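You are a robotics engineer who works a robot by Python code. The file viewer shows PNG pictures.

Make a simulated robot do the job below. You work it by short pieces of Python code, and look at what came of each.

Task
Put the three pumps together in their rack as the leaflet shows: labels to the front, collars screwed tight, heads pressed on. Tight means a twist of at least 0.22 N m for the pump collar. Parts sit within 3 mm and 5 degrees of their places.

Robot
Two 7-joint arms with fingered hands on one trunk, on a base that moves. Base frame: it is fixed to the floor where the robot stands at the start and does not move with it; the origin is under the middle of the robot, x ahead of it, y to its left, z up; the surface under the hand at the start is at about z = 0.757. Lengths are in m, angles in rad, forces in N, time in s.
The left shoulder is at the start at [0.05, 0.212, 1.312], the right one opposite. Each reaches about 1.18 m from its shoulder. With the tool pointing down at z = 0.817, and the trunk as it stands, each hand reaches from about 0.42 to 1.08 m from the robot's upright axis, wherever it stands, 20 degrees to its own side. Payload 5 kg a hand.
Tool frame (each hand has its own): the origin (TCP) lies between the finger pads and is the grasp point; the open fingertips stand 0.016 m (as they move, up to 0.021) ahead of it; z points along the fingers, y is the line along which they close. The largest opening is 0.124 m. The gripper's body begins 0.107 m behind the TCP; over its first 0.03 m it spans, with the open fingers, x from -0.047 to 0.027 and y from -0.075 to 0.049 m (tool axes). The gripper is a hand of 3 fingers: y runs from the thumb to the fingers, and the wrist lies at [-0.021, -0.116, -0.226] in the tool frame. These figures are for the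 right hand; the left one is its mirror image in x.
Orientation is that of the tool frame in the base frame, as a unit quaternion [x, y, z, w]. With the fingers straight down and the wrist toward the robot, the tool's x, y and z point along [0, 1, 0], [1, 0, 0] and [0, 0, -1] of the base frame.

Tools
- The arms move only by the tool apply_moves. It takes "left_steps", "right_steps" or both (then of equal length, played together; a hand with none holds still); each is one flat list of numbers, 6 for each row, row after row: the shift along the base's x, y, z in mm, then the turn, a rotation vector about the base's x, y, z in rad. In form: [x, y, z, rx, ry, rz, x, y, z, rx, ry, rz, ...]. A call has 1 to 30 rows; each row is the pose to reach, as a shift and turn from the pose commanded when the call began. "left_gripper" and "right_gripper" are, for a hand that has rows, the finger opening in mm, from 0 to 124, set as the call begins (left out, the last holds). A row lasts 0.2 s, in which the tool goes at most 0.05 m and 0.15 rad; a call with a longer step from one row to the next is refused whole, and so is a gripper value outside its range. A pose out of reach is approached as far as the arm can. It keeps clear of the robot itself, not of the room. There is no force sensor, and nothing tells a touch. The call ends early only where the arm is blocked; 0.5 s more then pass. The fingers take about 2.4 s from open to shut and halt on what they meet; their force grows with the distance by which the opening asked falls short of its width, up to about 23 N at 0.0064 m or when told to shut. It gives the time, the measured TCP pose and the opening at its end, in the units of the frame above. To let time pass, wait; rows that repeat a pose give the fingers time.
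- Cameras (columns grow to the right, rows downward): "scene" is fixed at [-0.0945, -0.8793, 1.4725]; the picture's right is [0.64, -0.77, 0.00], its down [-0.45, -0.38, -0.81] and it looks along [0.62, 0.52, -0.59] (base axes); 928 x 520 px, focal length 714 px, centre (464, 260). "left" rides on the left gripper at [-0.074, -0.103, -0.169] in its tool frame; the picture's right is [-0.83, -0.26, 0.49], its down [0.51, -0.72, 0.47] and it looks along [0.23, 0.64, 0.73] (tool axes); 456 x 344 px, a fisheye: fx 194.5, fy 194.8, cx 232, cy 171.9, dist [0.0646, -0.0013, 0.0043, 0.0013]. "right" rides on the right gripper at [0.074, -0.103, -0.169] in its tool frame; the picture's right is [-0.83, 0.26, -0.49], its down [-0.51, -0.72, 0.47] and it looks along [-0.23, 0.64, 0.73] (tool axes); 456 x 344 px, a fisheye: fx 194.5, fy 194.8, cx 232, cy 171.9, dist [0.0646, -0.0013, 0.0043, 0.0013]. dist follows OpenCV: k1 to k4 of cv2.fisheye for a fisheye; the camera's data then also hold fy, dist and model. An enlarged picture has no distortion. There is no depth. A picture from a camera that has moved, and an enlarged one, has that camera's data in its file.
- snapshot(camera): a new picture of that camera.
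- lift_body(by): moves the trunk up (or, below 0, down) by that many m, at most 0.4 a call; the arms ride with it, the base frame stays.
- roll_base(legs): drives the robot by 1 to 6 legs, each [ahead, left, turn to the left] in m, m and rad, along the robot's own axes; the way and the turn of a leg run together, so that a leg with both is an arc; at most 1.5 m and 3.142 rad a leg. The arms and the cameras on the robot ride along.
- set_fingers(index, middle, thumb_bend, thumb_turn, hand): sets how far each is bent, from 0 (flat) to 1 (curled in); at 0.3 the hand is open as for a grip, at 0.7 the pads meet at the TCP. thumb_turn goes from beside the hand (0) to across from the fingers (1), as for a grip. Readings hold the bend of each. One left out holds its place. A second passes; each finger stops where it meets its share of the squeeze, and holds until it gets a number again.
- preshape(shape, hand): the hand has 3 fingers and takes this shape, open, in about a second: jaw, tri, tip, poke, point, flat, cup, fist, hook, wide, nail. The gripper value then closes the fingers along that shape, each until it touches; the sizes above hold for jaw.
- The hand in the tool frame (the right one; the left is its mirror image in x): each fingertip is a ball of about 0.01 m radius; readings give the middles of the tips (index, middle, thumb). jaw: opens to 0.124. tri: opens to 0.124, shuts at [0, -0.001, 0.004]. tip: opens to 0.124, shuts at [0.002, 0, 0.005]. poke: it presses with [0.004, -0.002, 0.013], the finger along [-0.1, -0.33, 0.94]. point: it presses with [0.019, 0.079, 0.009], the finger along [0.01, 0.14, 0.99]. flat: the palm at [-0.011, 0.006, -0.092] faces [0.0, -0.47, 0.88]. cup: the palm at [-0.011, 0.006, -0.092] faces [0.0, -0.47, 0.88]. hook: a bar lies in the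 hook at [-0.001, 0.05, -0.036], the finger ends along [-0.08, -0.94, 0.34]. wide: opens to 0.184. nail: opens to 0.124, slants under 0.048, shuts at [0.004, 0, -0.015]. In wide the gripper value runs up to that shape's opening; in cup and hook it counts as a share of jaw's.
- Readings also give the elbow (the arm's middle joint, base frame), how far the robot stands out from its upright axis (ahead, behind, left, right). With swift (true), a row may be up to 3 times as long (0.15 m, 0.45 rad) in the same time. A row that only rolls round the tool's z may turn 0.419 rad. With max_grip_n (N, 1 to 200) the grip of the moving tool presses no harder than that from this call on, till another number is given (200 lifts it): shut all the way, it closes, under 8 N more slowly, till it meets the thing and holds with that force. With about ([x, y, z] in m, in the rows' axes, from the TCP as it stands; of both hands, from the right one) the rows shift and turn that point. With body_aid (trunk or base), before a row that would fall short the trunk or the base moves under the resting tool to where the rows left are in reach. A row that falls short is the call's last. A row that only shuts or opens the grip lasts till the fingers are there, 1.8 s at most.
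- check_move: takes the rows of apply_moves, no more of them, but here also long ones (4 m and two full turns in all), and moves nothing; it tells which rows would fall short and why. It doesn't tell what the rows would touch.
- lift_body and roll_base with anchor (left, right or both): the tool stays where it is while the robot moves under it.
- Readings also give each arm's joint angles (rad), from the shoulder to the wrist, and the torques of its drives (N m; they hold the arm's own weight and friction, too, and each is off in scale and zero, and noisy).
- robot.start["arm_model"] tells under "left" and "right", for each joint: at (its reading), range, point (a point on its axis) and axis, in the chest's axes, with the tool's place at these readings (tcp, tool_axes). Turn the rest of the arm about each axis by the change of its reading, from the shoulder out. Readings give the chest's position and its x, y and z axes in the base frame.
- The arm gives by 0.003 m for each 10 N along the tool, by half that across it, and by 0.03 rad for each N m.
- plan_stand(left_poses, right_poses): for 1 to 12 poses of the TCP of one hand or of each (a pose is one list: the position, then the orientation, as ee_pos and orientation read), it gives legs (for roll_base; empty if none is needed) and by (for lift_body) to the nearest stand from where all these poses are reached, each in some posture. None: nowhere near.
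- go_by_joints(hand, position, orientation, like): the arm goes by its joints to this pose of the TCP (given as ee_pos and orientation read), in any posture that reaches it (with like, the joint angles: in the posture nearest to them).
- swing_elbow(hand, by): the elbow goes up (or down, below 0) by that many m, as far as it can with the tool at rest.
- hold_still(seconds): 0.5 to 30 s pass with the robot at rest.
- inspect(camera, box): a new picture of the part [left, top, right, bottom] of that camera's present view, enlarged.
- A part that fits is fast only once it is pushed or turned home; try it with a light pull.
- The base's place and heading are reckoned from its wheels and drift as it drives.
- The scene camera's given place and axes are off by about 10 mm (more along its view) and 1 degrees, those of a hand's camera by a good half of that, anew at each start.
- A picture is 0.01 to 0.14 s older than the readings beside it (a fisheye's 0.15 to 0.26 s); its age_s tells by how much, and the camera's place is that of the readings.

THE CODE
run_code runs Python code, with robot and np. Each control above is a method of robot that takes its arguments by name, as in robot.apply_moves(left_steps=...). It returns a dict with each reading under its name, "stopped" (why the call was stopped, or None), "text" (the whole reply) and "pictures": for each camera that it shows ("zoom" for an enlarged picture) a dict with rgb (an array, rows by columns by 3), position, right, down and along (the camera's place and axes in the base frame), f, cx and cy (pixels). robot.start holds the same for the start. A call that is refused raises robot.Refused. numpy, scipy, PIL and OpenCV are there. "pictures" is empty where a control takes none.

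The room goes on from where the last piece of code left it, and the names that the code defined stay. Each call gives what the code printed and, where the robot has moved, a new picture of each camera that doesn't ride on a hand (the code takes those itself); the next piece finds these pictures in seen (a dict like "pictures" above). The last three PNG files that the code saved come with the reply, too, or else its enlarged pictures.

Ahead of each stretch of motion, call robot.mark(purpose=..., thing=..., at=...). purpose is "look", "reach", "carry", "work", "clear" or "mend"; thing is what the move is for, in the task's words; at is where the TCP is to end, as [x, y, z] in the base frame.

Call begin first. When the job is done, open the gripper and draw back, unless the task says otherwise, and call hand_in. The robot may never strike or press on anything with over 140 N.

Request:
begin()

```text
The code runs in /workdir/runs/start0.
time_s: 0.0
left_ee_pos: [0.688, -0.0852, 1.0846]
left_orientation: [0.707, 0.707, 0.0, -0.001]
left_gripper_width: 0.1237
left_shape: jaw
left_bend: [0.3, 0.3, 0.3, 0.97]
left_fingertips: [[-0.0092, 0.0711, 0.0044], [0.0158, 0.071, 0.005], [0.0, -0.0721, 0.0023]]
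left_joint angles: [1.166, 0.07, -0.707, 1.909, 0.183, -1.995, 0.768]
left_joint torques: [36.22, -5.48, 10.39, 9.38, -0.77, 1.45, 0.29]
left_elbow: [0.4211, 0.2229, 1.0049]
right_ee_pos: [0.4326, -0.5411, 1.0363]
right_orientation: [0.707, 0.707, 0.0, 0.0]
right_gripper_width: 0.1236
right_shape: jaw
right_bend: [0.3, 0.3, 0.3, 0.97]
right_fingertips: [[0.0092, 0.071, 0.0031], [-0.0154, 0.072, 0.0049], [0.0003, -0.0716, 0.0023]]
right_joint angles: [0.436, 2.295, -0.836, 2.295, 0.291, -0.131, 1.744]
right_joint torques: [7.46, 35.03, 10.59, -5.37, -0.56, -0.43, 0.49]
right_elbow: [0.0465, -0.5878, 1.6074]
trunk travel left (down, up): [-0.499, 0.064]
robot x, y, heading: [-0.0019, 0.0016, 0.003]
stands out: [0.784, 0.26, 0.308, 0.679]
chest position: [0.0303, 0.0019, 1.3191]
chest axes: [[0.9418, 0.0, -0.3362], [0.0, 1.0, 0.0], [0.3362, 0.0, 0.9418]]
at 0 s; pictures: scene
```

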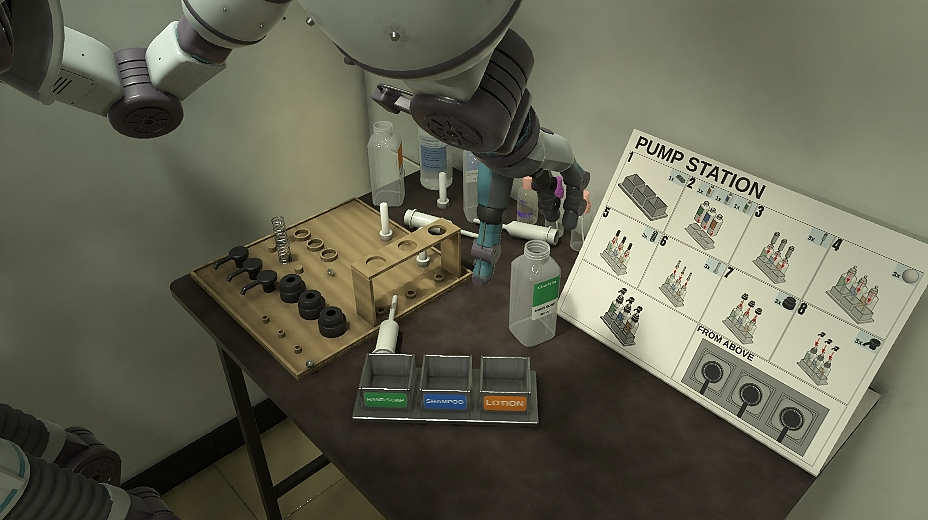

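```python
from PIL import Image
import cv2, time
print(robot.start.keys())
def save(p,name): Image.fromarray(p['rgb']).save(name)
for i,b in enumerate([[590,120,780,300],[740,170,928,340],[560,250,760,400]]):
    r=robot.inspect(camera='scene',box=b)
    p=r['pictures']['zoom']; print({k:v for k,v in p.items() if k!='rgb'}, p['rgb'].shape)
    save(p,f'z{i}.png')
```

```text
dict_keys(['stopped', 'text', 'time_s', 'left_ee_pos', 'left_orientation', 'left_gripper_width', 'left_shape', 'left_bend', 'left_fingertips', 'left_joint angles', 'left_joint torques', 'left_elbow', 'right_ee_pos', 'right_orientation', 'right_gripper_width', 'right_shape', 'right_bend', 'right_fingertips', 'right_joint angles', 'right_joint torques', 'right_elbow', 'trunk travel left (down, up)', 'robot x, y, heading', 'stands out', 'chest position', 'chest axes', 'pictures', 'arm_model'])
{'position': array([-0.0945, -0.8793,  1.4725]), 'right': array([ 0.6406, -0.7678,  0.    ]), 'down': array([-0.453 , -0.3779, -0.8074]), 'along': array([ 0.62  ,  0.5173, -0.5899]), 'f': 2063.7, 'cx': -174.4, 'cy': 404.4, 'age_s': 0.116} (520, 928, 3)
{'position': array([-0.0945, -0.8793,  1.4725]), 'right': array([ 0.6406, -0.7678,  0.    ]), 'down': array([-0.453 , -0.3779, -0.8074]), 'along': array([ 0.62  ,  0.5173, -0.5899]), 'f': 2185.1, 'cx': -491.3, 'cy': 275.3, 'age_s': 0.116} (520, 928, 3)
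{'position': array([-0.0945, -0.8793,  1.4725]), 'right': array([ 0.6406, -0.7678,  0.    ]), 'down': array([-0.453 , -0.3779, -0.8074]), 'along': array([ 0.62  ,  0.5173, -0.5899]), 'f': 2476.4, 'cx': -215.5, 'cy': 34.7, 'age_s': 0.116} (520, 928, 3)
at 0 s; pictures: z0.png, z1.png, z2.png
```

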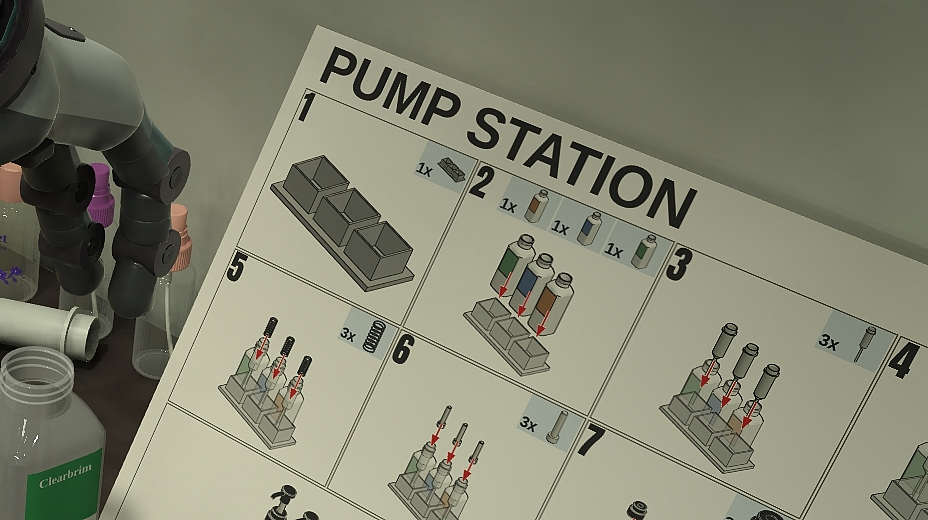

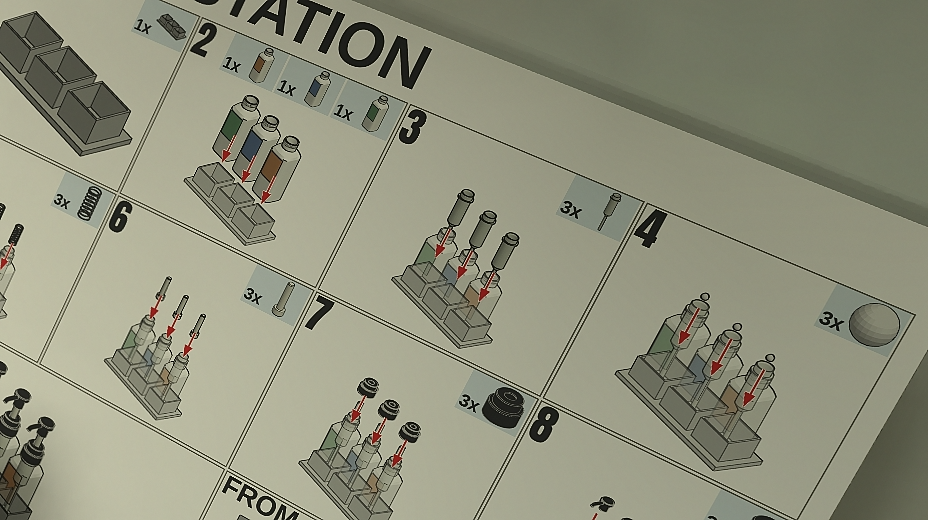

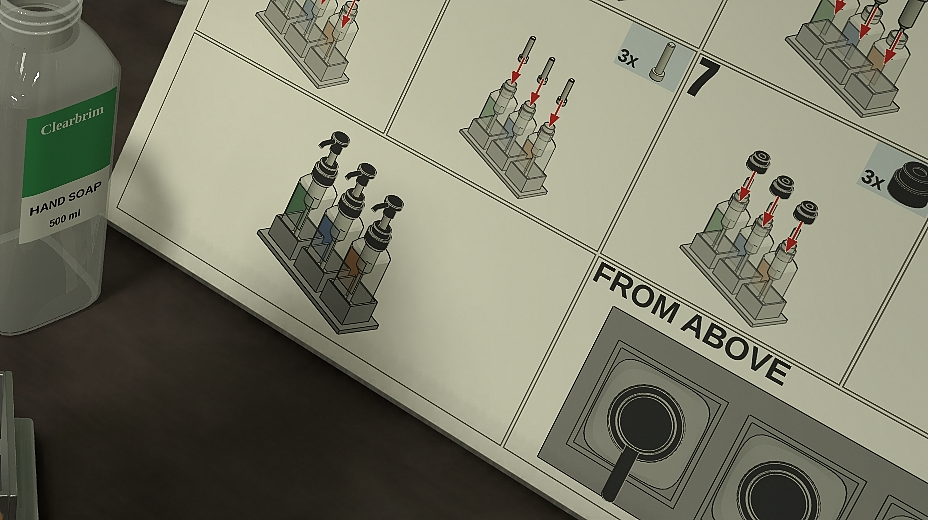

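```python
def zoom(cam,b,name):
    r=robot.inspect(camera=cam,box=b)
    p=r['pictures']['zoom']; save(p,name); return p
Z={}
for i,b in enumerate([[660,310,910,470],[190,190,480,390],[350,110,610,290]]):
    Z[i]=zoom('scene',b,f'z{i}.png')
```

```text
at 0 s; pictures: z0.png, z1.png, z2.png
```

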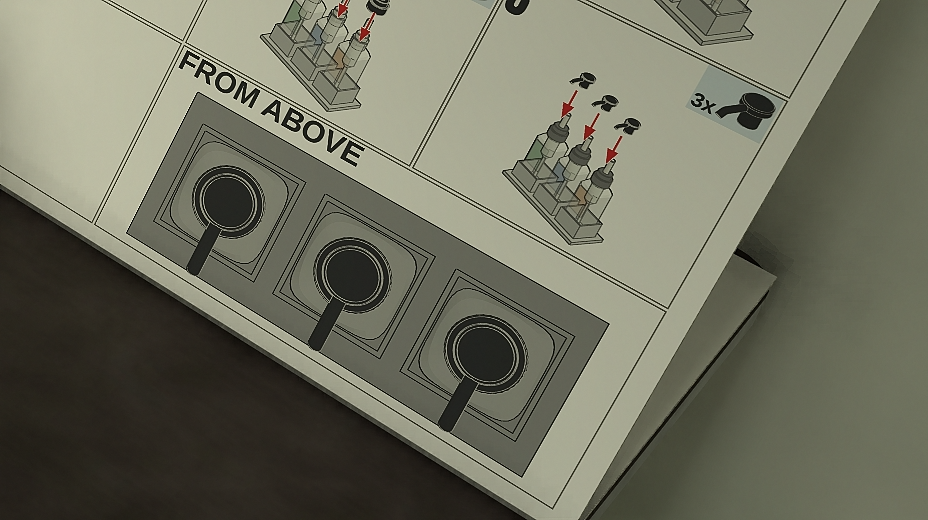

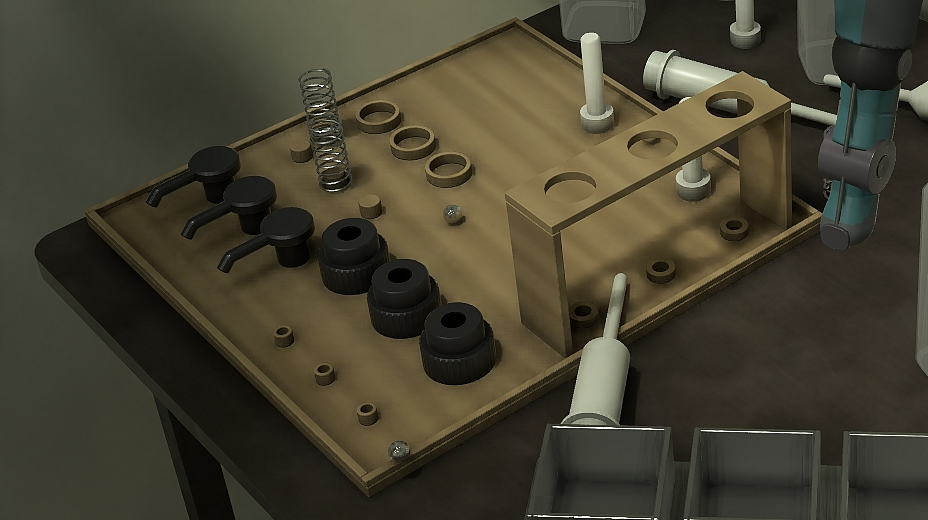

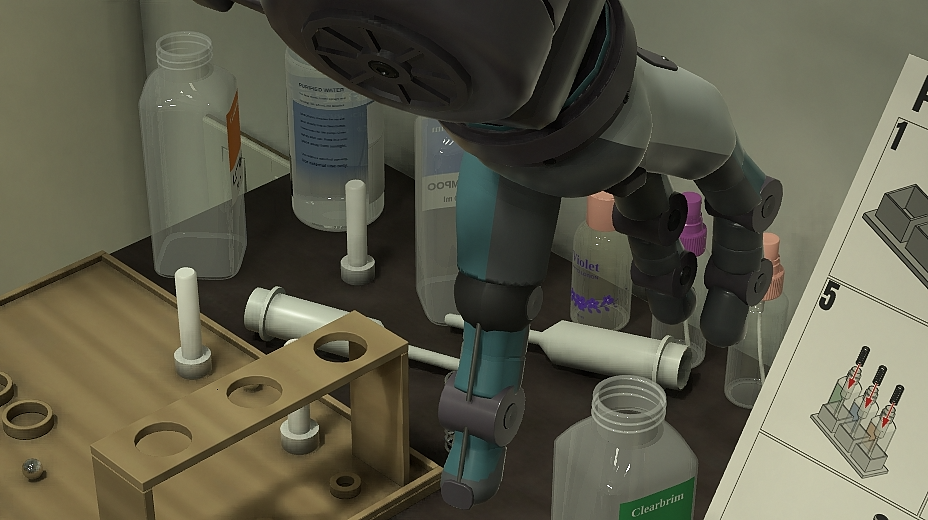

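```python
S0={}
for c in ['left','right','scene']:
    r=robot.snapshot(camera=c); p=r['pictures'][c]; S0[c]=p
    print(c,{k:v for k,v in p.items() if k!='rgb'})
    if c!='scene':
        Image.fromarray(p['rgb']).resize((1368,1032),Image.LANCZOS).save(f'{c}.png')
print(robot.start['arm_model'])
```

```text
left {'position': array([ 0.5863, -0.1574,  1.2522]), 'right': array([-0.2607, -0.8298, -0.4935]), 'down': array([-0.7231,  0.5065, -0.4697]), 'along': array([ 0.6397,  0.2344, -0.732 ]), 'f': 194.5, 'cx': 232.0, 'cy': 171.9, 'fy': 194.8, 'dist': array([ 0.0646, -0.0013,  0.0043,  0.0013]), 'model': 'fisheye', 'age_s': 0.227}
right {'position': array([ 0.3291, -0.4681,  1.2047]), 'right': array([ 0.2603, -0.8307,  0.492 ]), 'down': array([-0.7215, -0.506 , -0.4725]), 'along': array([ 0.6415, -0.232 , -0.7311]), 'f': 194.5, 'cx': 232.0, 'cy': 171.9, 'fy': 194.8, 'dist': array([ 0.0646, -0.0013,  0.0043,  0.0013]), 'model': 'fisheye', 'age_s': 0.194}
scene {'position': array([-0.0945, -0.8793,  1.4725]), 'right': array([ 0.6406, -0.7678,  0.    ]), 'down': array([-0.453 , -0.3779, -0.8074]), 'along': array([ 0.62  ,  0.5173, -0.5899]), 'f': 714.3, 'cx': 464.0, 'cy': 260.0, 'age_s': 0.116}
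{'left': {'at': [1.16623, 0.06946, -0.70599, 1.90922, 0.18396, -1.99509, 0.76882], 'range': [[-1.15192, 2.96706], [-0.40143, 2.56563], [-2.56563, 2.56563], [0.03491, 2.51327], [-2.86234, 2.86234], [-2.00713, 2.00713], [-3.00197, 3.00197]], 'point': [[0.02, 0.1279, 0.0], [0.02, 0.2117, 0.0], [0.1516, 0.2217, -0.0564], [0.471, 0.2217, -0.1634], [0.5085, 0.1268, -0.0592], [0.5136, -0.0635, 0.173], [0.5596, -0.0635, 0.1428]], 'axis': [[0.0, -1.0, 0.0], [0.3936, 0.0, 0.9193], [-0.9171, -0.0693, 0.3926], [-0.2069, -0.7591, -0.6172], [-0.0171, 0.6336, -0.7735], [-0.3823, -0.719, -0.5804], [-0.8349, -0.0004, 0.5504]], 'slides': [False, False, False, False, False, False, False], 'tcp': [0.6984, -0.0847, -0.0005], 'tool_axes': [[-0.0006, 1.0, -0.0001], [0.942, 0.0006, 0.3355], [0.3355, 0.0001, -0.942]]}, 'right': {'at': [0.43633, 2.29528, -0.83514, 2.29581, 0.29147, -0.13142, 1.74358], 'range': [[-1.15192, 2.96706], [-0.40143, 2.56563], [-2.56563, 2.56563], [0.03491, 2.51327], [-2.86234, 2.86234], [-2.00713, 2.00713], [-3.00197, 3.00197]], 'point': [[0.02, -0.128, 0.0], [0.02, -0.2117, 0.0], [-0.0202, -0.3192, 0.0862], [-0.0837, -0.5876, 0.2795], [0.0442, -0.6013, 0.2109], [0.2894, -0.5626, 0.0419], [0.3354, -0.5626, 0.0117]], 'axis': [[0.0, -1.0, 0.0], [-0.9063, 0.0, -0.4226], [-0.2801, -0.7488, 0.6007], [0.4596, 0.4447, 0.7688], [0.8166, 0.1288, -0.5627], [0.5406, 0.1713, 0.8237], [0.8361, -0.0003, -0.5486]], 'slides': [False, False, False, False, False, False, False], 'tcp': [0.4745, -0.5413, -0.1313], 'tool_axes': [[0.0006, 1.0, 0.0003], [0.9413, -0.0007, 0.3375], [0.3375, 0.0001, -0.9413]]}}
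at 0 s; pictures: left.png, right.png
```

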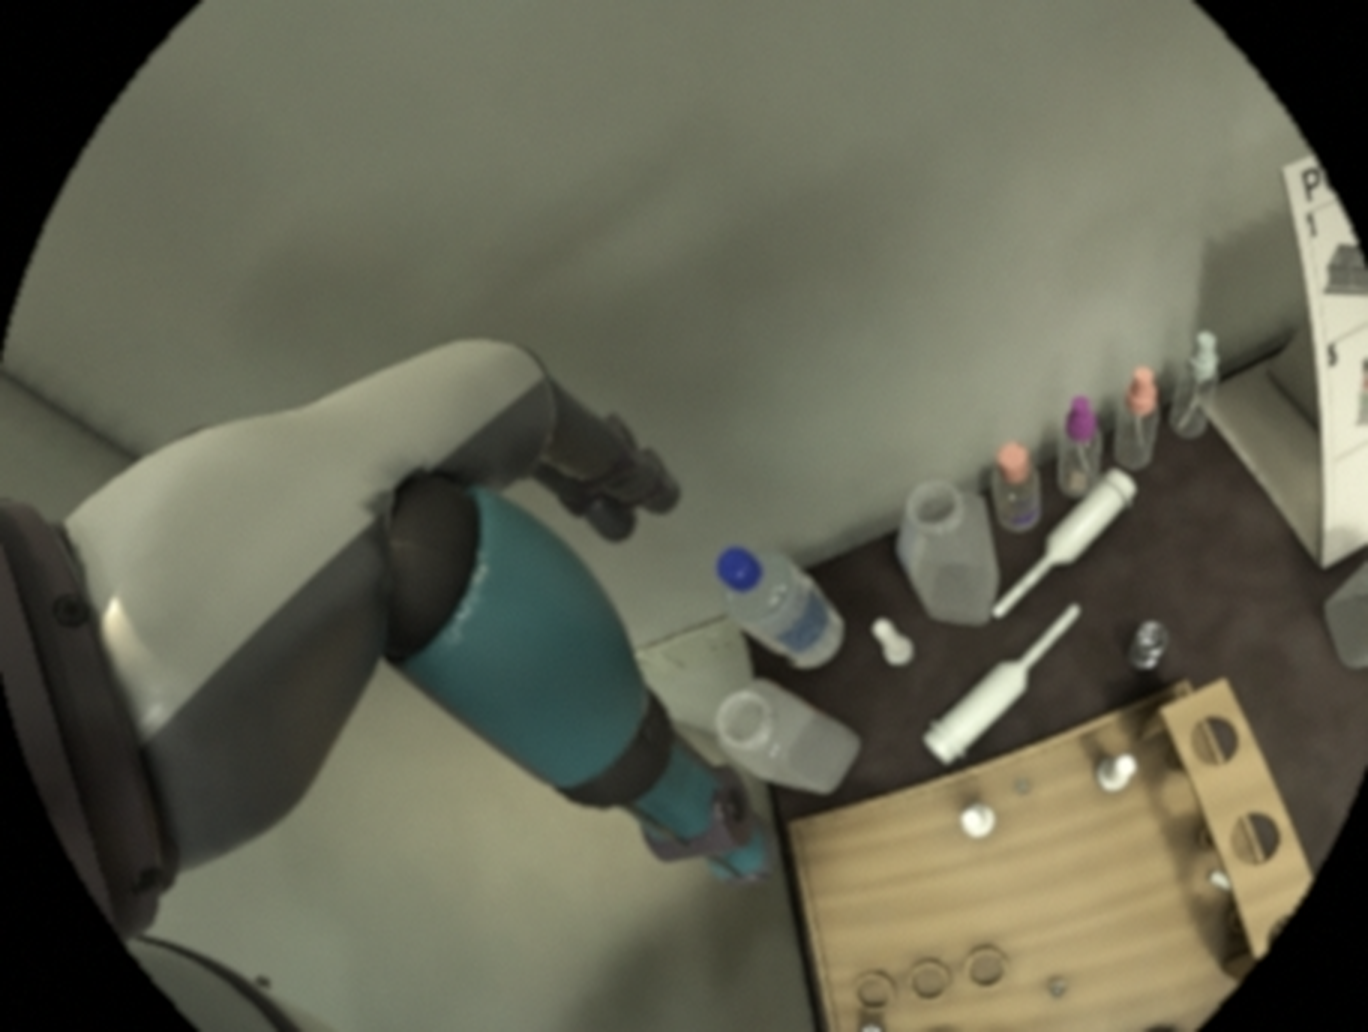

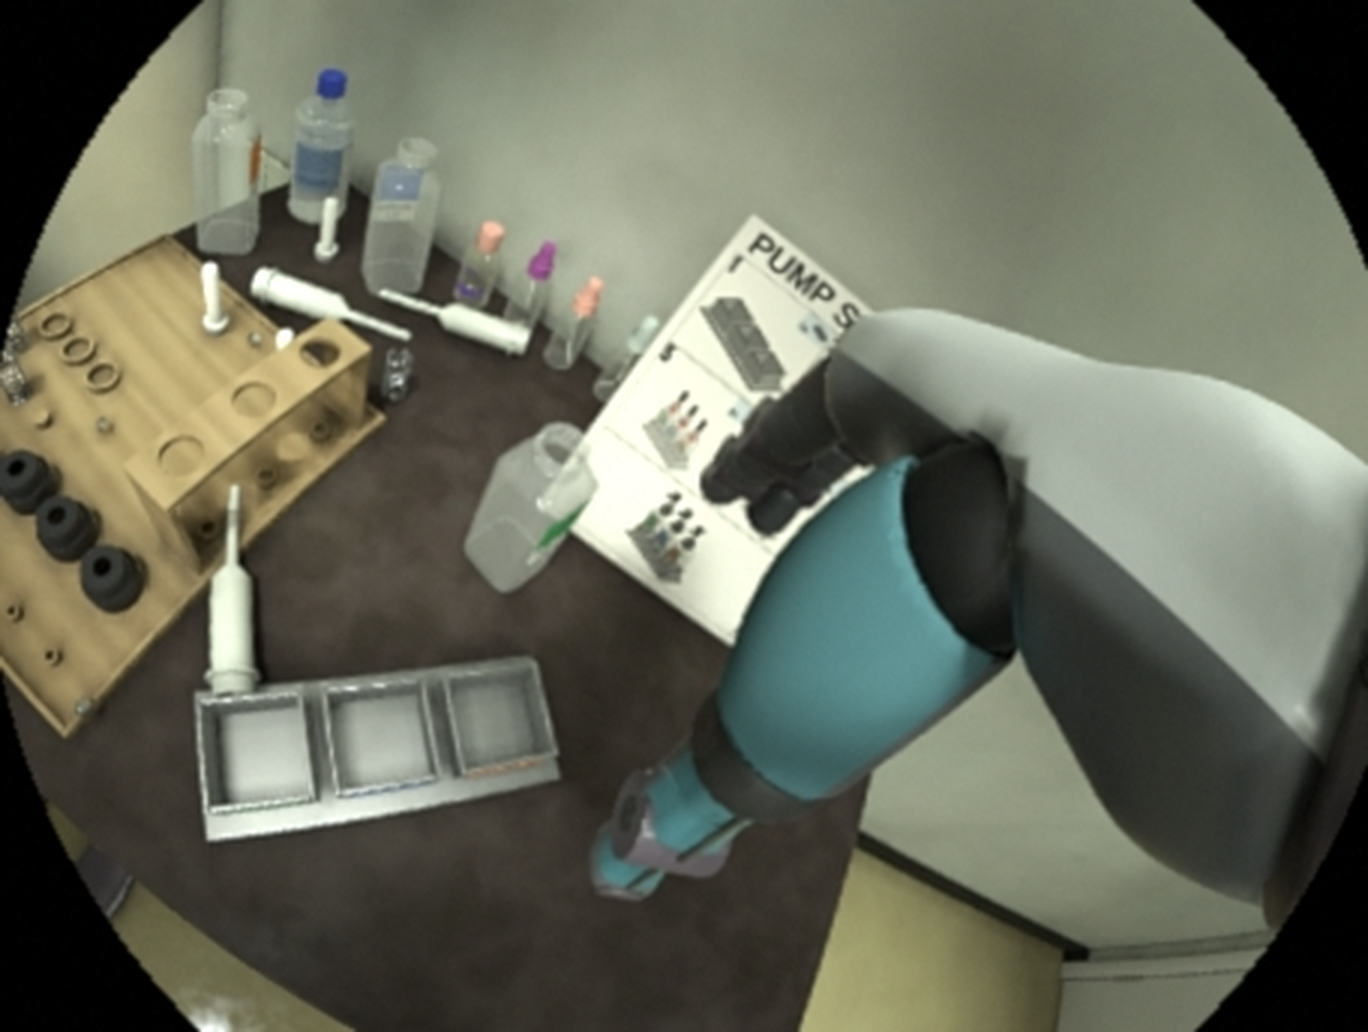

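```python
Z['l1']=zoom('left',[290,180,410,300],'z0.png')
Z['l2']=zoom('left',[260,250,440,344],'z1.png')
Z['r1']=zoom('right',[40,50,180,170],'z2.png')
for k in ['l1','l2','r1']: print({a:v for a,v in Z[k].items() if a!='rgb'},Z[k]['rgb'].shape)
```

```text
{'position': array([ 0.5863, -0.1574,  1.2522]), 'right': array([-0.2607, -0.8298, -0.4935]), 'down': array([-0.7231,  0.5065, -0.4697]), 'along': array([ 0.6397,  0.2344, -0.732 ]), 'f': 414.8, 'cx': -126.9, 'cy': 9.7, 'age_s': 0.227} (456, 456, 3)
{'position': array([ 0.5863, -0.1574,  1.2522]), 'right': array([-0.2607, -0.8298, -0.4935]), 'down': array([-0.7231,  0.5065, -0.4697]), 'along': array([ 0.6397,  0.2344, -0.732 ]), 'f': 228.8, 'cx': -34.8, 'cy': -34.8, 'age_s': 0.227} (456, 456, 3)
{'position': array([ 0.3291, -0.4681,  1.2047]), 'right': array([ 0.2603, -0.8307,  0.492 ]), 'down': array([-0.7215, -0.506 , -0.4725]), 'along': array([ 0.6415, -0.232 , -0.7311]), 'f': 349.1, 'cx': 550.9, 'cy': 404.2, 'age_s': 0.194} (456, 456, 3)
at 0 s; pictures: z0.png, z1.png, z2.png
```

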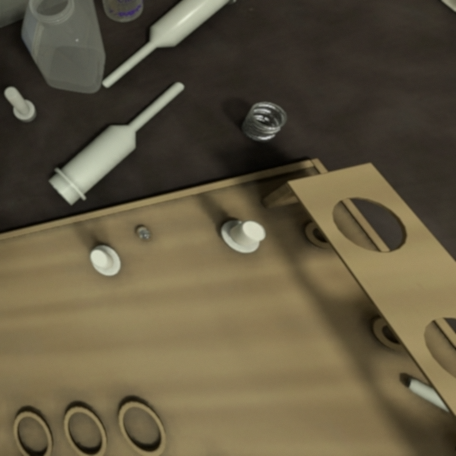

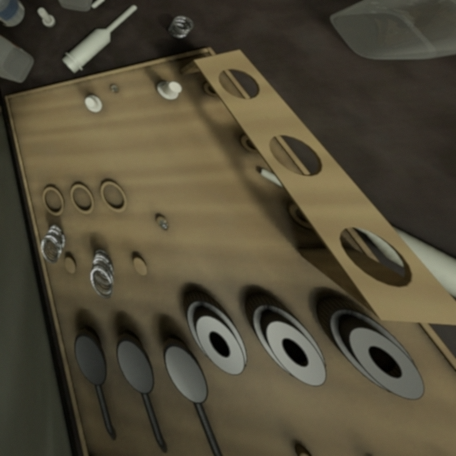

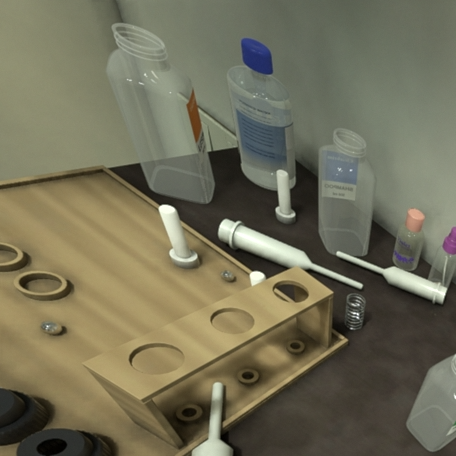

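```python
from scipy.spatial.transform import Rotation as Rot
from scipy.optimize import least_squares
from PIL import ImageDraw
np.set_printoptions(precision=4,suppress=True,linewidth=150)
def camR(p): 
    M=np.array([p['right'],p['down'],p['along']]).T
    U,_,Vt=np.linalg.svd(M); return U@Vt
def ray(p,u,v):
    x=(u-p['cx'])/p['f']; y=(v-p['cy'])/p.get('fy',p['f'])
    if p.get('model')=='fisheye':
        rd=np.hypot(x,y); th=rd; k=p['dist']
        for _ in range(30):
            th=th-(th*(1+k[0]*th**2+k[1]*th**4+k[2]*th**6+k[3]*th**8)-rd)/(1+3*k[0]*th**2+5*k[1]*th**4+7*k[2]*th**6+9*k[3]*th**8)
        d=np.array([np.sin(th)*x/max(rd,1e-9),np.sin(th)*y/max(rd,1e-9),np.cos(th)])
    else: d=np.array([x,y,1.]); d/=np.linalg.norm(d)
    return camR(p)@d
def proj(p,X):
    X=np.asarray(X,float); c=(X-p['position'])@camR(p)
    if p.get('model')=='fisheye':
        r=np.hypot(c[...,0],c[...,1]); th=np.arctan2(r,c[...,2]); k=p['dist']
        td=th*(1+k[0]*th**2+k[1]*th**4+k[2]*th**6+k[3]*th**8); s=td/np.maximum(r,1e-9)
        return np.stack([p['cx']+p['f']*c[...,0]*s,p['cy']+p['fy']*c[...,1]*s],-1)
    return np.stack([p['cx']+p['f']*c[...,0]/c[...,2],p['cy']+p.get('fy',p['f'])*c[...,1]/c[...,2]],-1)
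def hit(p,u,v,z):
    d=ray(p,u,v); return p['position']+d*(z-p['position'][2])/d[2]
def tri(obs):
    A=np.zeros((3,3));b=np.zeros(3)
    for p,u,v in obs:
        d=ray(p,u,v);M=np.eye(3)-np.outer(d,d);A+=M;b+=M@p['position']
    X=np.linalg.solve(A,b)
    return X,[round(1000*np.linalg.norm(np.cross(X-p['position'],ray(p,u,v))),1) for p,u,v in obs]
def ortho(p,z,xr,yr,res=0.0008,grid=0.05):
    xs=np.arange(xr[1],xr[0],-res); ys=np.arange(yr[1],yr[0],-res)
    Y,X=np.meshgrid(ys,xs); P=np.stack([X,Y,np.full_like(X,z)],-1); uv=proj(p,P).astype(np.float32)
    im=cv2.remap(p['rgb'],uv[...,0]-0.5,uv[...,1]-0.5,cv2.INTER_CUBIC)
    im=Image.fromarray(im); d=ImageDraw.Draw(im)
    if grid:
        for x in np.arange(np.ceil(xr[0]/grid)*grid,xr[1],grid):
            for y in np.arange(np.ceil(yr[0]/grid)*grid,yr[1],grid):
                u=(yr[1]-y)/res; v=(xr[1]-x)/res
                d.line([u-3,v,u+3,v],fill=(255,255,0)); d.line([u,v-3,u,v+3],fill=(255,255,0))
            d.text((2,(xr[1]-x)/res-5),f'{x:.2f}',fill=(255,255,0))
        for y in np.arange(np.ceil(yr[0]/grid)*grid,yr[1],grid): d.text(((yr[1]-y)/res-12,2),f'{y:.2f}',fill=(255,255,0))
    return im
ortho(S0['scene'],0.757,(0.3,1.1),(-0.8,0.15)).save('z0.png')
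ortho(S0['right'],0.757,(0.3,1.1),(-0.8,0.15)).save('z1.png')
ortho(S0['left'],0.757,(0.3,1.1),(-0.8,0.15)).save('z2.png')
```

```text
at 0 s; pictures: z0.png, z1.png, z2.png
```

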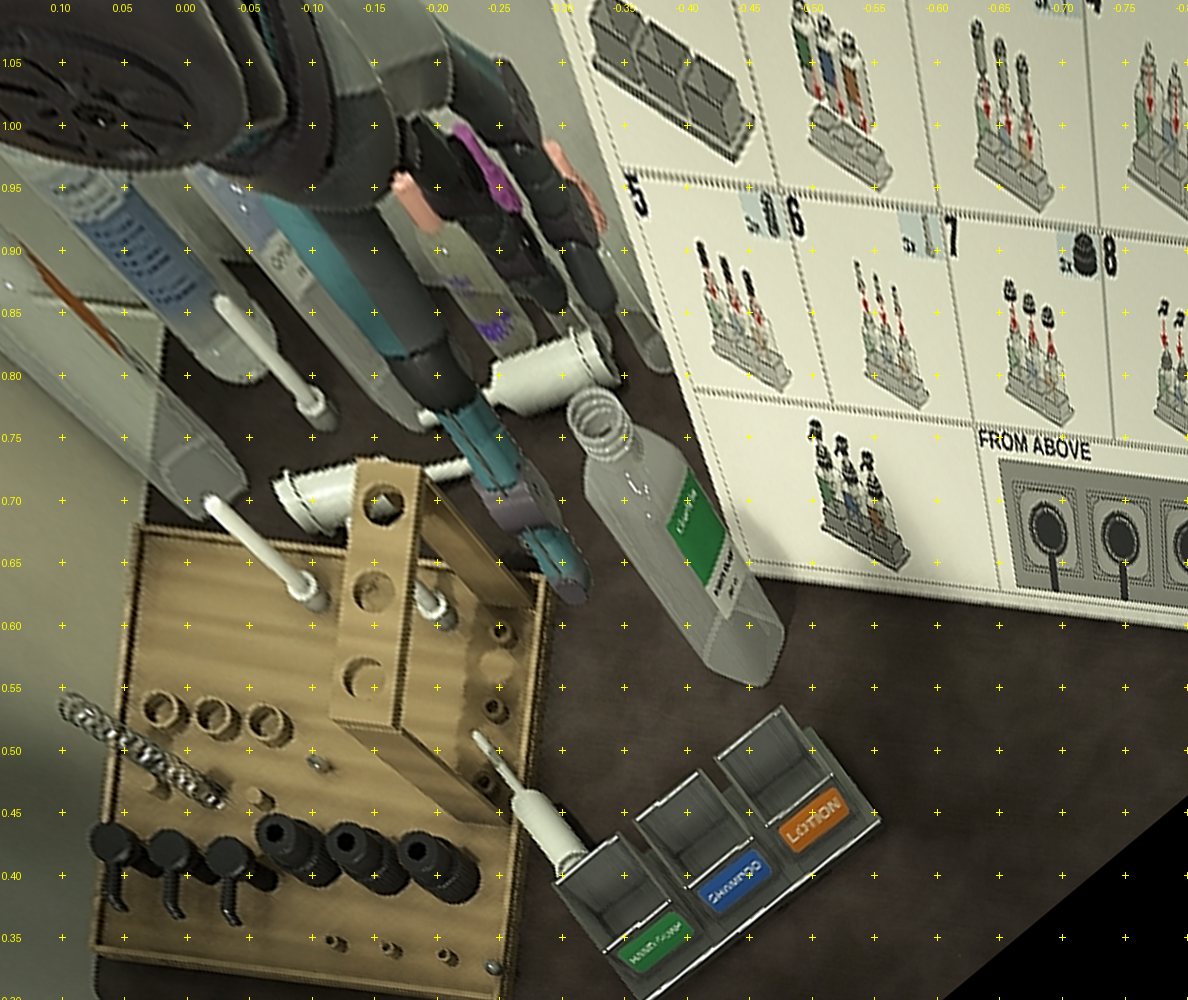

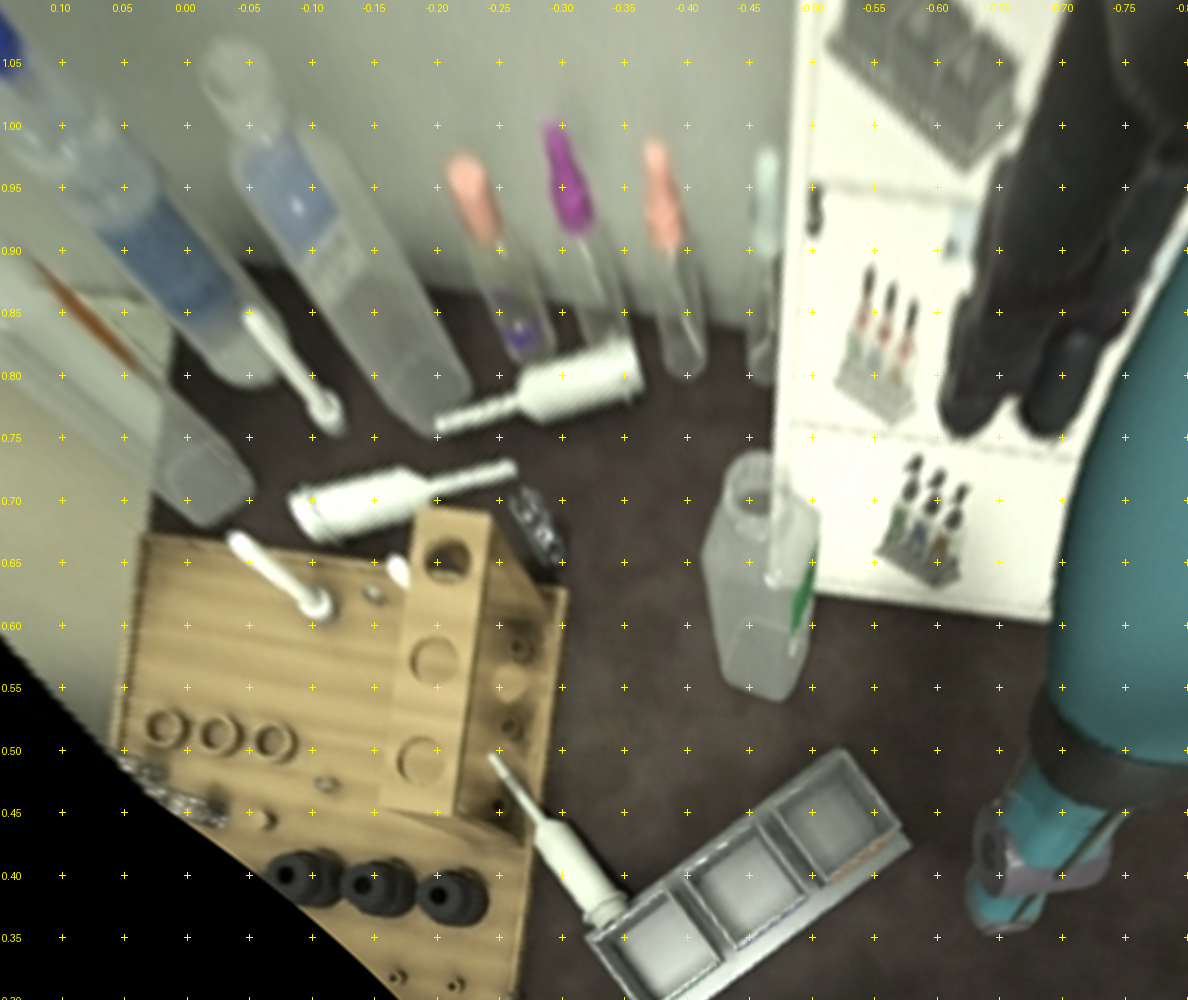

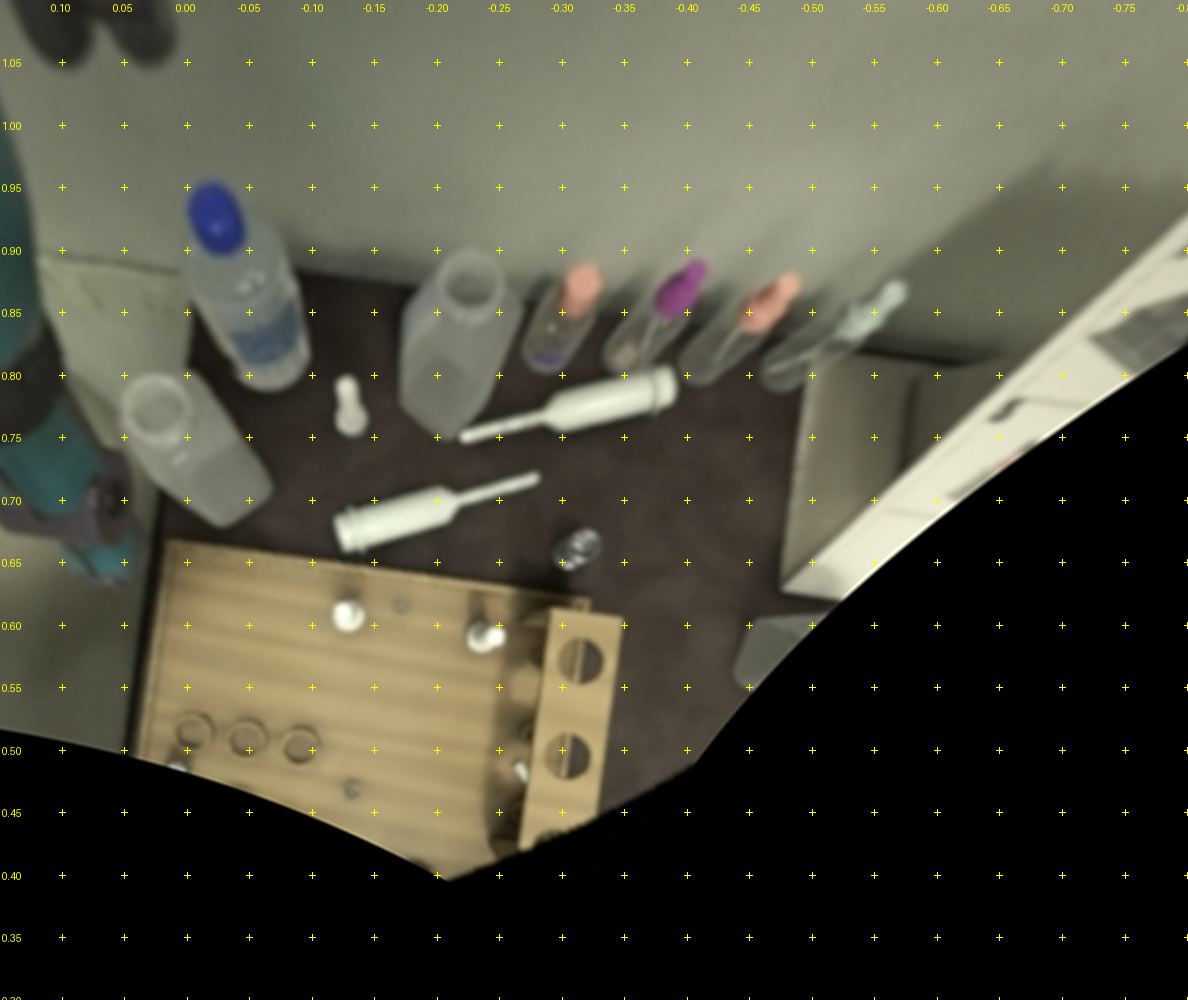

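```python
import pickle, os
SIZE={'scene':(928,520),'left':(456,344),'right':(456,344)}
CORR={c:np.zeros(6) for c in SIZE}   # true pose = reported * (shift, rotvec in camera axes)
def fix(p,cam=None,extra=None):
    cam=cam or p['cam']; q=dict(p); q['cam']=cam
    if 'raw' not in q: q['raw']=(np.array(p['position']),camR(p))
    P,R=q['raw']; c=CORR[cam] if extra is None else CORR[cam]+extra
    R2=R@Rot.from_rotvec(c[3:]).as_matrix()
    q['position']=P+R@c[:3]; q['right'],q['down'],q['along']=R2.T
    return q
def snap(cam):
    r=robot.snapshot(camera=cam); return fix(r['pictures'][cam],cam)
def lookaxes(p,X,up=(0,0,1)):
    a=np.asarray(X,float)-p['position']; D=np.linalg.norm(a); a=a/D
    up=np.array(up,float)
    if abs(a@up)>0.97: up=np.array([1.,0,0])
    r=np.cross(a,up); r/=np.linalg.norm(r); return r,np.cross(a,r),a,D
def view(p,X,h,n=600,up=(0,0,1),m=None):
    m=m or n
    r,d,a,D=lookaxes(p,X,up); f=n/2*D/h
    U,V=np.meshgrid(np.arange(n)+.5,np.arange(m)+.5)
    P=p['position']+a+((U-n/2)/f)[...,None]*r+((V-m/2)/f)[...,None]*d
    uv=proj(p,P).astype(np.float32)
    im=cv2.remap(p['rgb'],uv[...,0]-.5,uv[...,1]-.5,cv2.INTER_CUBIC)
    return dict(rgb=im,position=p['position'],right=r,down=d,along=a,f=f,cx=n/2,cy=m/2,src=p,cam=p.get('cam'))
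def look(base,X,h,n=600,up=(0,0,1),m=None):
    cam=base['cam']; m=m or n
    r,d,a,D=lookaxes(base,X,up); X=np.asarray(X,float); hv=h*m/n
    pts=np.array([X+i*h*r+j*hv*d for i in(-1,0,1) for j in(-1,0,1)])
    if cam!='scene': pts=np.array([X+h*np.cos(t)*r+hv*np.sin(t)*d for t in np.linspace(0,6.28,16)])
    uv=proj(base,pts); W,H=SIZE[cam]
    b=[max(0,uv[:,0].min()),max(0,uv[:,1].min()),min(W,uv[:,0].max()),min(H,uv[:,1].max())]
    b=[int(np.floor(b[0])),int(np.floor(b[1])),int(np.ceil(b[2])),int(np.ceil(b[3]))]
    z=fix(robot.inspect(camera=cam,box=b)['pictures']['zoom'],cam)
    return view(z,X,h,n,up,m)
def gam(im,g): return (255*(im/255.)**g).astype(np.uint8)
def draw(v,curves=(),pts=(),g=1.0,ticks=True,label=None):
    S=3
    im=Image.fromarray(gam(v['rgb'],g)); w,h=im.size
    a=np.array(im)
    for c in curves:
        col=(255,0,0)
        if isinstance(c,tuple): c,col=c
        uv=proj(v,np.array(c))-.5
        if np.abs(uv).max()<1e5: cv2.polylines(a,[np.round(uv*16).astype(np.int32)],False,col,1,cv2.LINE_AA,4)
    im=Image.fromarray(a); d=ImageDraw.Draw(im)
    for P in pts:
        u,vv=proj(v,P)-.5; d.line([u-5,vv,u+5,vv],fill=(0,255,255)); d.line([u,vv-5,u,vv+5],fill=(0,255,255))
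    if label: d.text((4,4),label,fill=(255,255,0))
    return im
def sheet(ims,name,cols=None):
    cols=cols or len(ims); w=max(i.size[0] for i in ims); h=max(i.size[1] for i in ims); rows=-(-len(ims)//cols)
    S=Image.new('RGB',(w*cols,h*rows))
    for k,i in enumerate(ims): S.paste(i,((k%cols)*w,(k//cols)*h))
    S.save(name)
for c in S0: S0[c]=fix(S0[c],c)
V={}
V['s_rack']=look(S0['scene'],[0.405,-0.44,0.785],0.15,1200,m=680)
V['r_rack']=look(S0['right'],[0.39,-0.45,0.785],0.15,1200,m=800)
V['s_soap']=look(S0['scene'],[0.585,-0.45,0.85],0.09,700,m=900)
draw(V['s_rack'],g=.7).save('z0.png');draw(V['r_rack'],g=.8).save('z1.png');draw(V['s_soap'],g=.8).save('z2.png')
```

```text
at 0 s; pictures: z0.png, z1.png, z2.png
```

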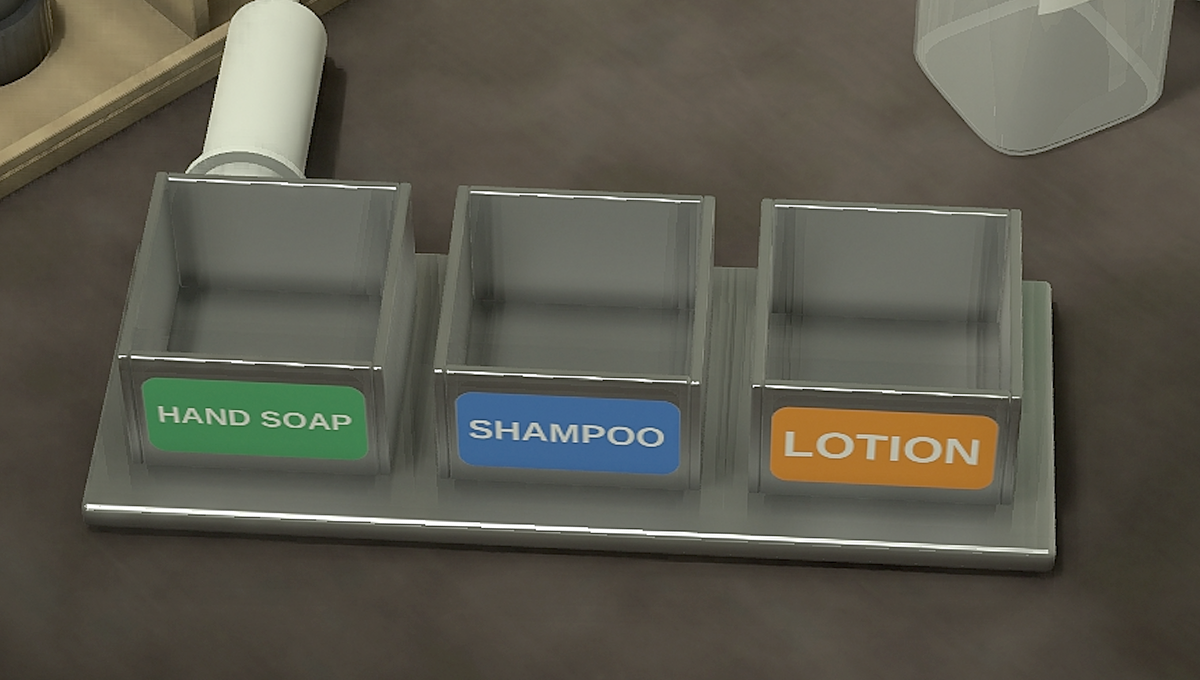

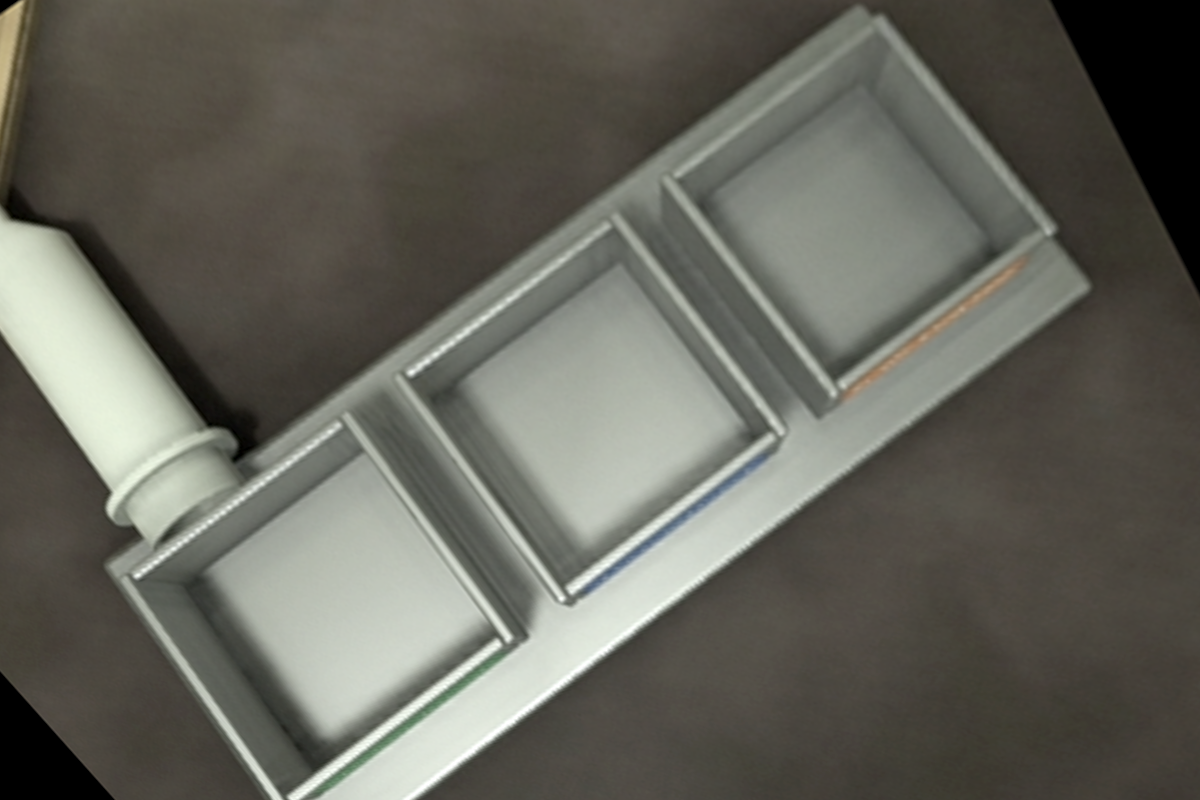

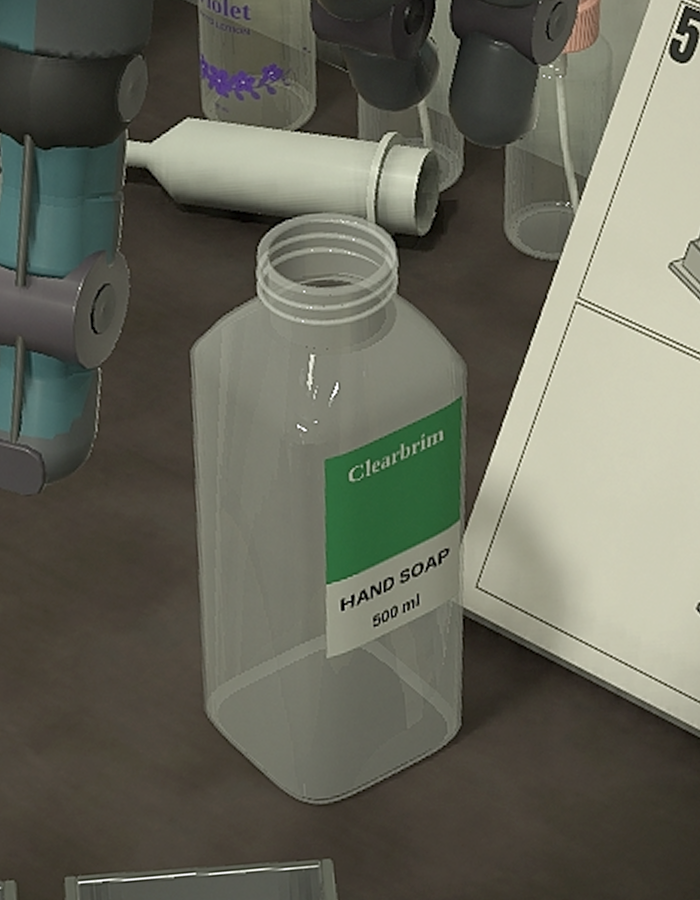

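```python
def o2w(u,v): return np.array([1.1-v*0.0008,0.15-u*0.0008,0.757])
co={'ring1':[(164,710),(167,727),(193,731)],'ring3':[(268,721),(275,742),(301,745)],'ballA':[(317,763),(327,784),(352,790)],
'trayFL':[(136,524),(143,536),(166,538)],'trayFR':[(548,573),(567,590),(590,598)],'holeF':[(383,505),(447,560),(580,660)],'holeM':[(374,592),(434,660),(567,757)],
'pis1':[(213,502),(238,543),(347,614)],'pis3':[(222,302),(250,316),(347,385)],'leafBL':[None,(775,590),(783,590)],
'rackBR':[(781,706),(843,748),None],'rackBL':[(553,881),(586,934),None],'collar3':[(417,852),(439,896),None],'ballB':[None,(373,594),(401,606)],
'ring2':[(216,716),(221,734),(247,738)],'holeN':[(364,677),(423,760),None],'peg2':[(256,796),(263,818),None]}
# observation: (view id, landmark, direction in the camera's own axes, sigma rad)
VIEWS={'s0':S0['scene'],'r0':S0['right'],'l0':S0['left']}
OBS=[]
def addobs(vid,name,v,u,w,sig=0.0008):
    src=v.get('src',v); d=ray(v,u,w); dc=camR(src).T@d
    global OBS
    OBS=[o for o in OBS if not(o[0]==vid and o[1]==name)]
    OBS.append((vid,name,dc,sig))
for n,l in co.items():
    for vid,uv in zip(['s0','r0','l0'],l):
        if uv: 
            p=VIEWS[vid]; addobs(vid,n,p,*proj(p,o2w(*uv)),sig=0.003)
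LM={}; ZPRI={}; FIXED={}; VEX={}
def ba(verbose=True,sp=0.0008,sr=0.002):
    names=sorted({o[1] for o in OBS if o[1] not in FIXED})
    names=[n for n in names if sum(o[1]==n for o in OBS)>=2 or n in ZPRI]
    obs=[o for o in OBS if o[1] in names or o[1] in FIXED]
    vids=sorted({o[0] for o in obs if VIEWS[o[0]]['cam']!='scene'})
    for n in names:
        if n not in LM:
            A=np.eye(3)*1e-6;b=np.array([.5,-.2,.78])*1e-6
            for vid,nn,dc,s in obs:
                if nn==n:
                    p=fix(VIEWS[vid]);d=camR(p)@dc;M=np.eye(3)-np.outer(d,d);A=A+M;b=b+M@p['position']
            if n in ZPRI: A[2,2]+=1;b[2]+=ZPRI[n][0]
            LM[n]=np.linalg.solve(A,b)
    cams=['scene','left','right']
    x0=np.concatenate([CORR[c] for c in cams]+[VEX.get(v,np.zeros(6)) for v in vids]+[LM[n] for n in names])
    o1=18+6*len(vids); ni={n:i for i,n in enumerate(names)}
    byv={}
    for o in obs: byv.setdefault(o[0],[]).append(o)
    def res(x,det=False):
        out=[];L=x[o1:].reshape(-1,3);D=[]
        for vid,ol in byv.items():
            p=VIEWS[vid];k=cams.index(p['cam']);c=x[6*k:6*k+6].copy();c0=c.copy()
            if vid in vids: j=18+6*vids.index(vid);c=c+x[j:j+6]
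            P,R=p['raw']
            for o in ol:
                cc=c0 if o[1] in FIXED else c
                X=FIXED[o[1]] if o[1] in FIXED else L[ni[o[1]]]
                if o is ol[0] or cc is not last: R2=R@Rot.from_rotvec(cc[3:]).as_matrix();P2=P+R@cc[:3];last=cc
                d=(X-P2)@R2;n_=np.linalg.norm(d);e=d/n_-o[2]
                out.append(e/o[3]);D.append((vid,o[1],np.linalg.norm(e)*n_*1000,np.linalg.norm(e)/o[3]))
        out.append(x[0:3]/np.array([.01,.01,.015]));out.append(x[3:6]/.015)
        for k in(1,2): out.append(x[6*k:6*k+3]/.005);out.append(x[6*k+3:6*k+6]/.009)
        for j in range(len(vids)): out.append(x[18+6*j:21+6*j]/sp);out.append(x[21+6*j:24+6*j]/sr)
        for n,(z,s) in ZPRI.items():
            if n in ni: out.append([(L[ni[n],2]-z)/s])
        for fn in EXTRA: out.append(fn(lambda n:L[ni[n]]))
        return D if det else np.concatenate(out)
    s=least_squares(res,x0,loss='soft_l1',f_scale=2.0,x_scale=0.001);x=s.x
    for k,c in enumerate(cams): CORR[c]=x[6*k:6*k+6].copy()
    for j,v in enumerate(vids): VEX[v]=x[18+6*j:24+6*j].copy()
    for n in names: LM[n]=x[o1+3*ni[n]:o1+3*ni[n]+3].copy()
    sd=np.sqrt(np.diag(np.linalg.pinv(s.jac.T@s.jac)))
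    for v in VIEWS: VIEWS[v]=fix(VIEWS[v],extra=VEX.get(v))
    if verbose:
        for k,c in enumerate(cams): print(c,np.round(CORR[c]*1000,1),'+-',np.round(sd[6*k:6*k+6]*1000,1))
        for v in vids: print(v,np.round(VEX[v]*1000,1))
        D=res(x,True);print('rms mm',np.sqrt(np.mean([d[2]**2 for d in D])),[(d[0],d[1],round(d[2],1)) for d in sorted(D,key=lambda d:-d[3])[:6]])
    return {n:sd[o1+3*ni[n]:o1+3*ni[n]+3] for n in names}
EXTRA=[]
sd=ba()
for n in LM: print(n,LM[n],np.round(sd[n]*1000,1))
```

```text
scene [ -1.2  -3.1 -10.5  -1.9   4.8   5.2] +- [ 7.4  8.  13.1  7.9  7.1  9.5]
left [ 0.   1.6 -2.8 -3.9  1.2 -2.6] +- [4.6 4.  4.4 7.7 8.2 6.8]
right [-0.3 -1.2  4.4  2.2  2.   4.6] +- [3.9 4.3 4.3 7.4 6.9 6.7]
l0 [ 0.   0.  -0.1 -0.2  0.1 -0.1]
r0 [-0.  -0.   0.1  0.1  0.1  0.2]
rms mm 0.7416812137884858 [('s0', 'rackBL', np.float64(2.3)), ('r0', 'ballB', np.float64(0.9)), ('r0', 'ring3', np.float64(0.9)), ('s0', 'pis3', np.float64(1.9)), ('r0', 'pis1', np.float64(0.7)), ('s0', 'trayFR', np.float64(1.5))]
ballA [ 0.4698 -0.1342  0.7848] [5.  5.8 9.2]
ballB [ 0.6094 -0.1709  0.7879] [5.8 5.5 9.7]
collar3 [ 0.3827 -0.2337  0.81  ] [ 5.   6.9 10.7]
holeF [ 0.5714 -0.2775  0.8752] [5.1 4.5 7.4]
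holeM [ 0.5123 -0.2699  0.8755] [4.7 4.5 7.3]
holeN [ 0.4538 -0.2636  0.8757] [ 5.8  7.2 11. ]
leafBL [ 0.6237 -0.47    0.7697] [ 6.3  5.4 10.2]
peg2 [ 0.4443 -0.0877  0.786 ] [ 6.2 11.4 13.2]
pis1 [ 0.5998 -0.1334  0.8523] [5.5 5.6 8.4]
pis3 [ 0.7515 -0.1327  0.8443] [7.7 5.9 9.4]
rackBL [ 0.3555 -0.3389  0.8158] [4.9 5.2 9.7]
rackBR [ 0.4804 -0.5156  0.8225] [5.6 5.2 9.3]
ring1 [ 0.5137 -0.013   0.7833] [5.4 7.4 9.9]
ring2 [ 0.5084 -0.054   0.7835] [5.3 6.8 9.7]
ring3 [ 0.5029 -0.0948  0.7835] [5.2 6.3 9.5]
trayFL [0.6605 0.009  0.7803] [ 6.9  8.3 11.2]
trayFR [ 0.6156 -0.3141  0.7838] [5.9 4.8 9.3]
at 0 s; pictures: none, as the robot has not moved
```

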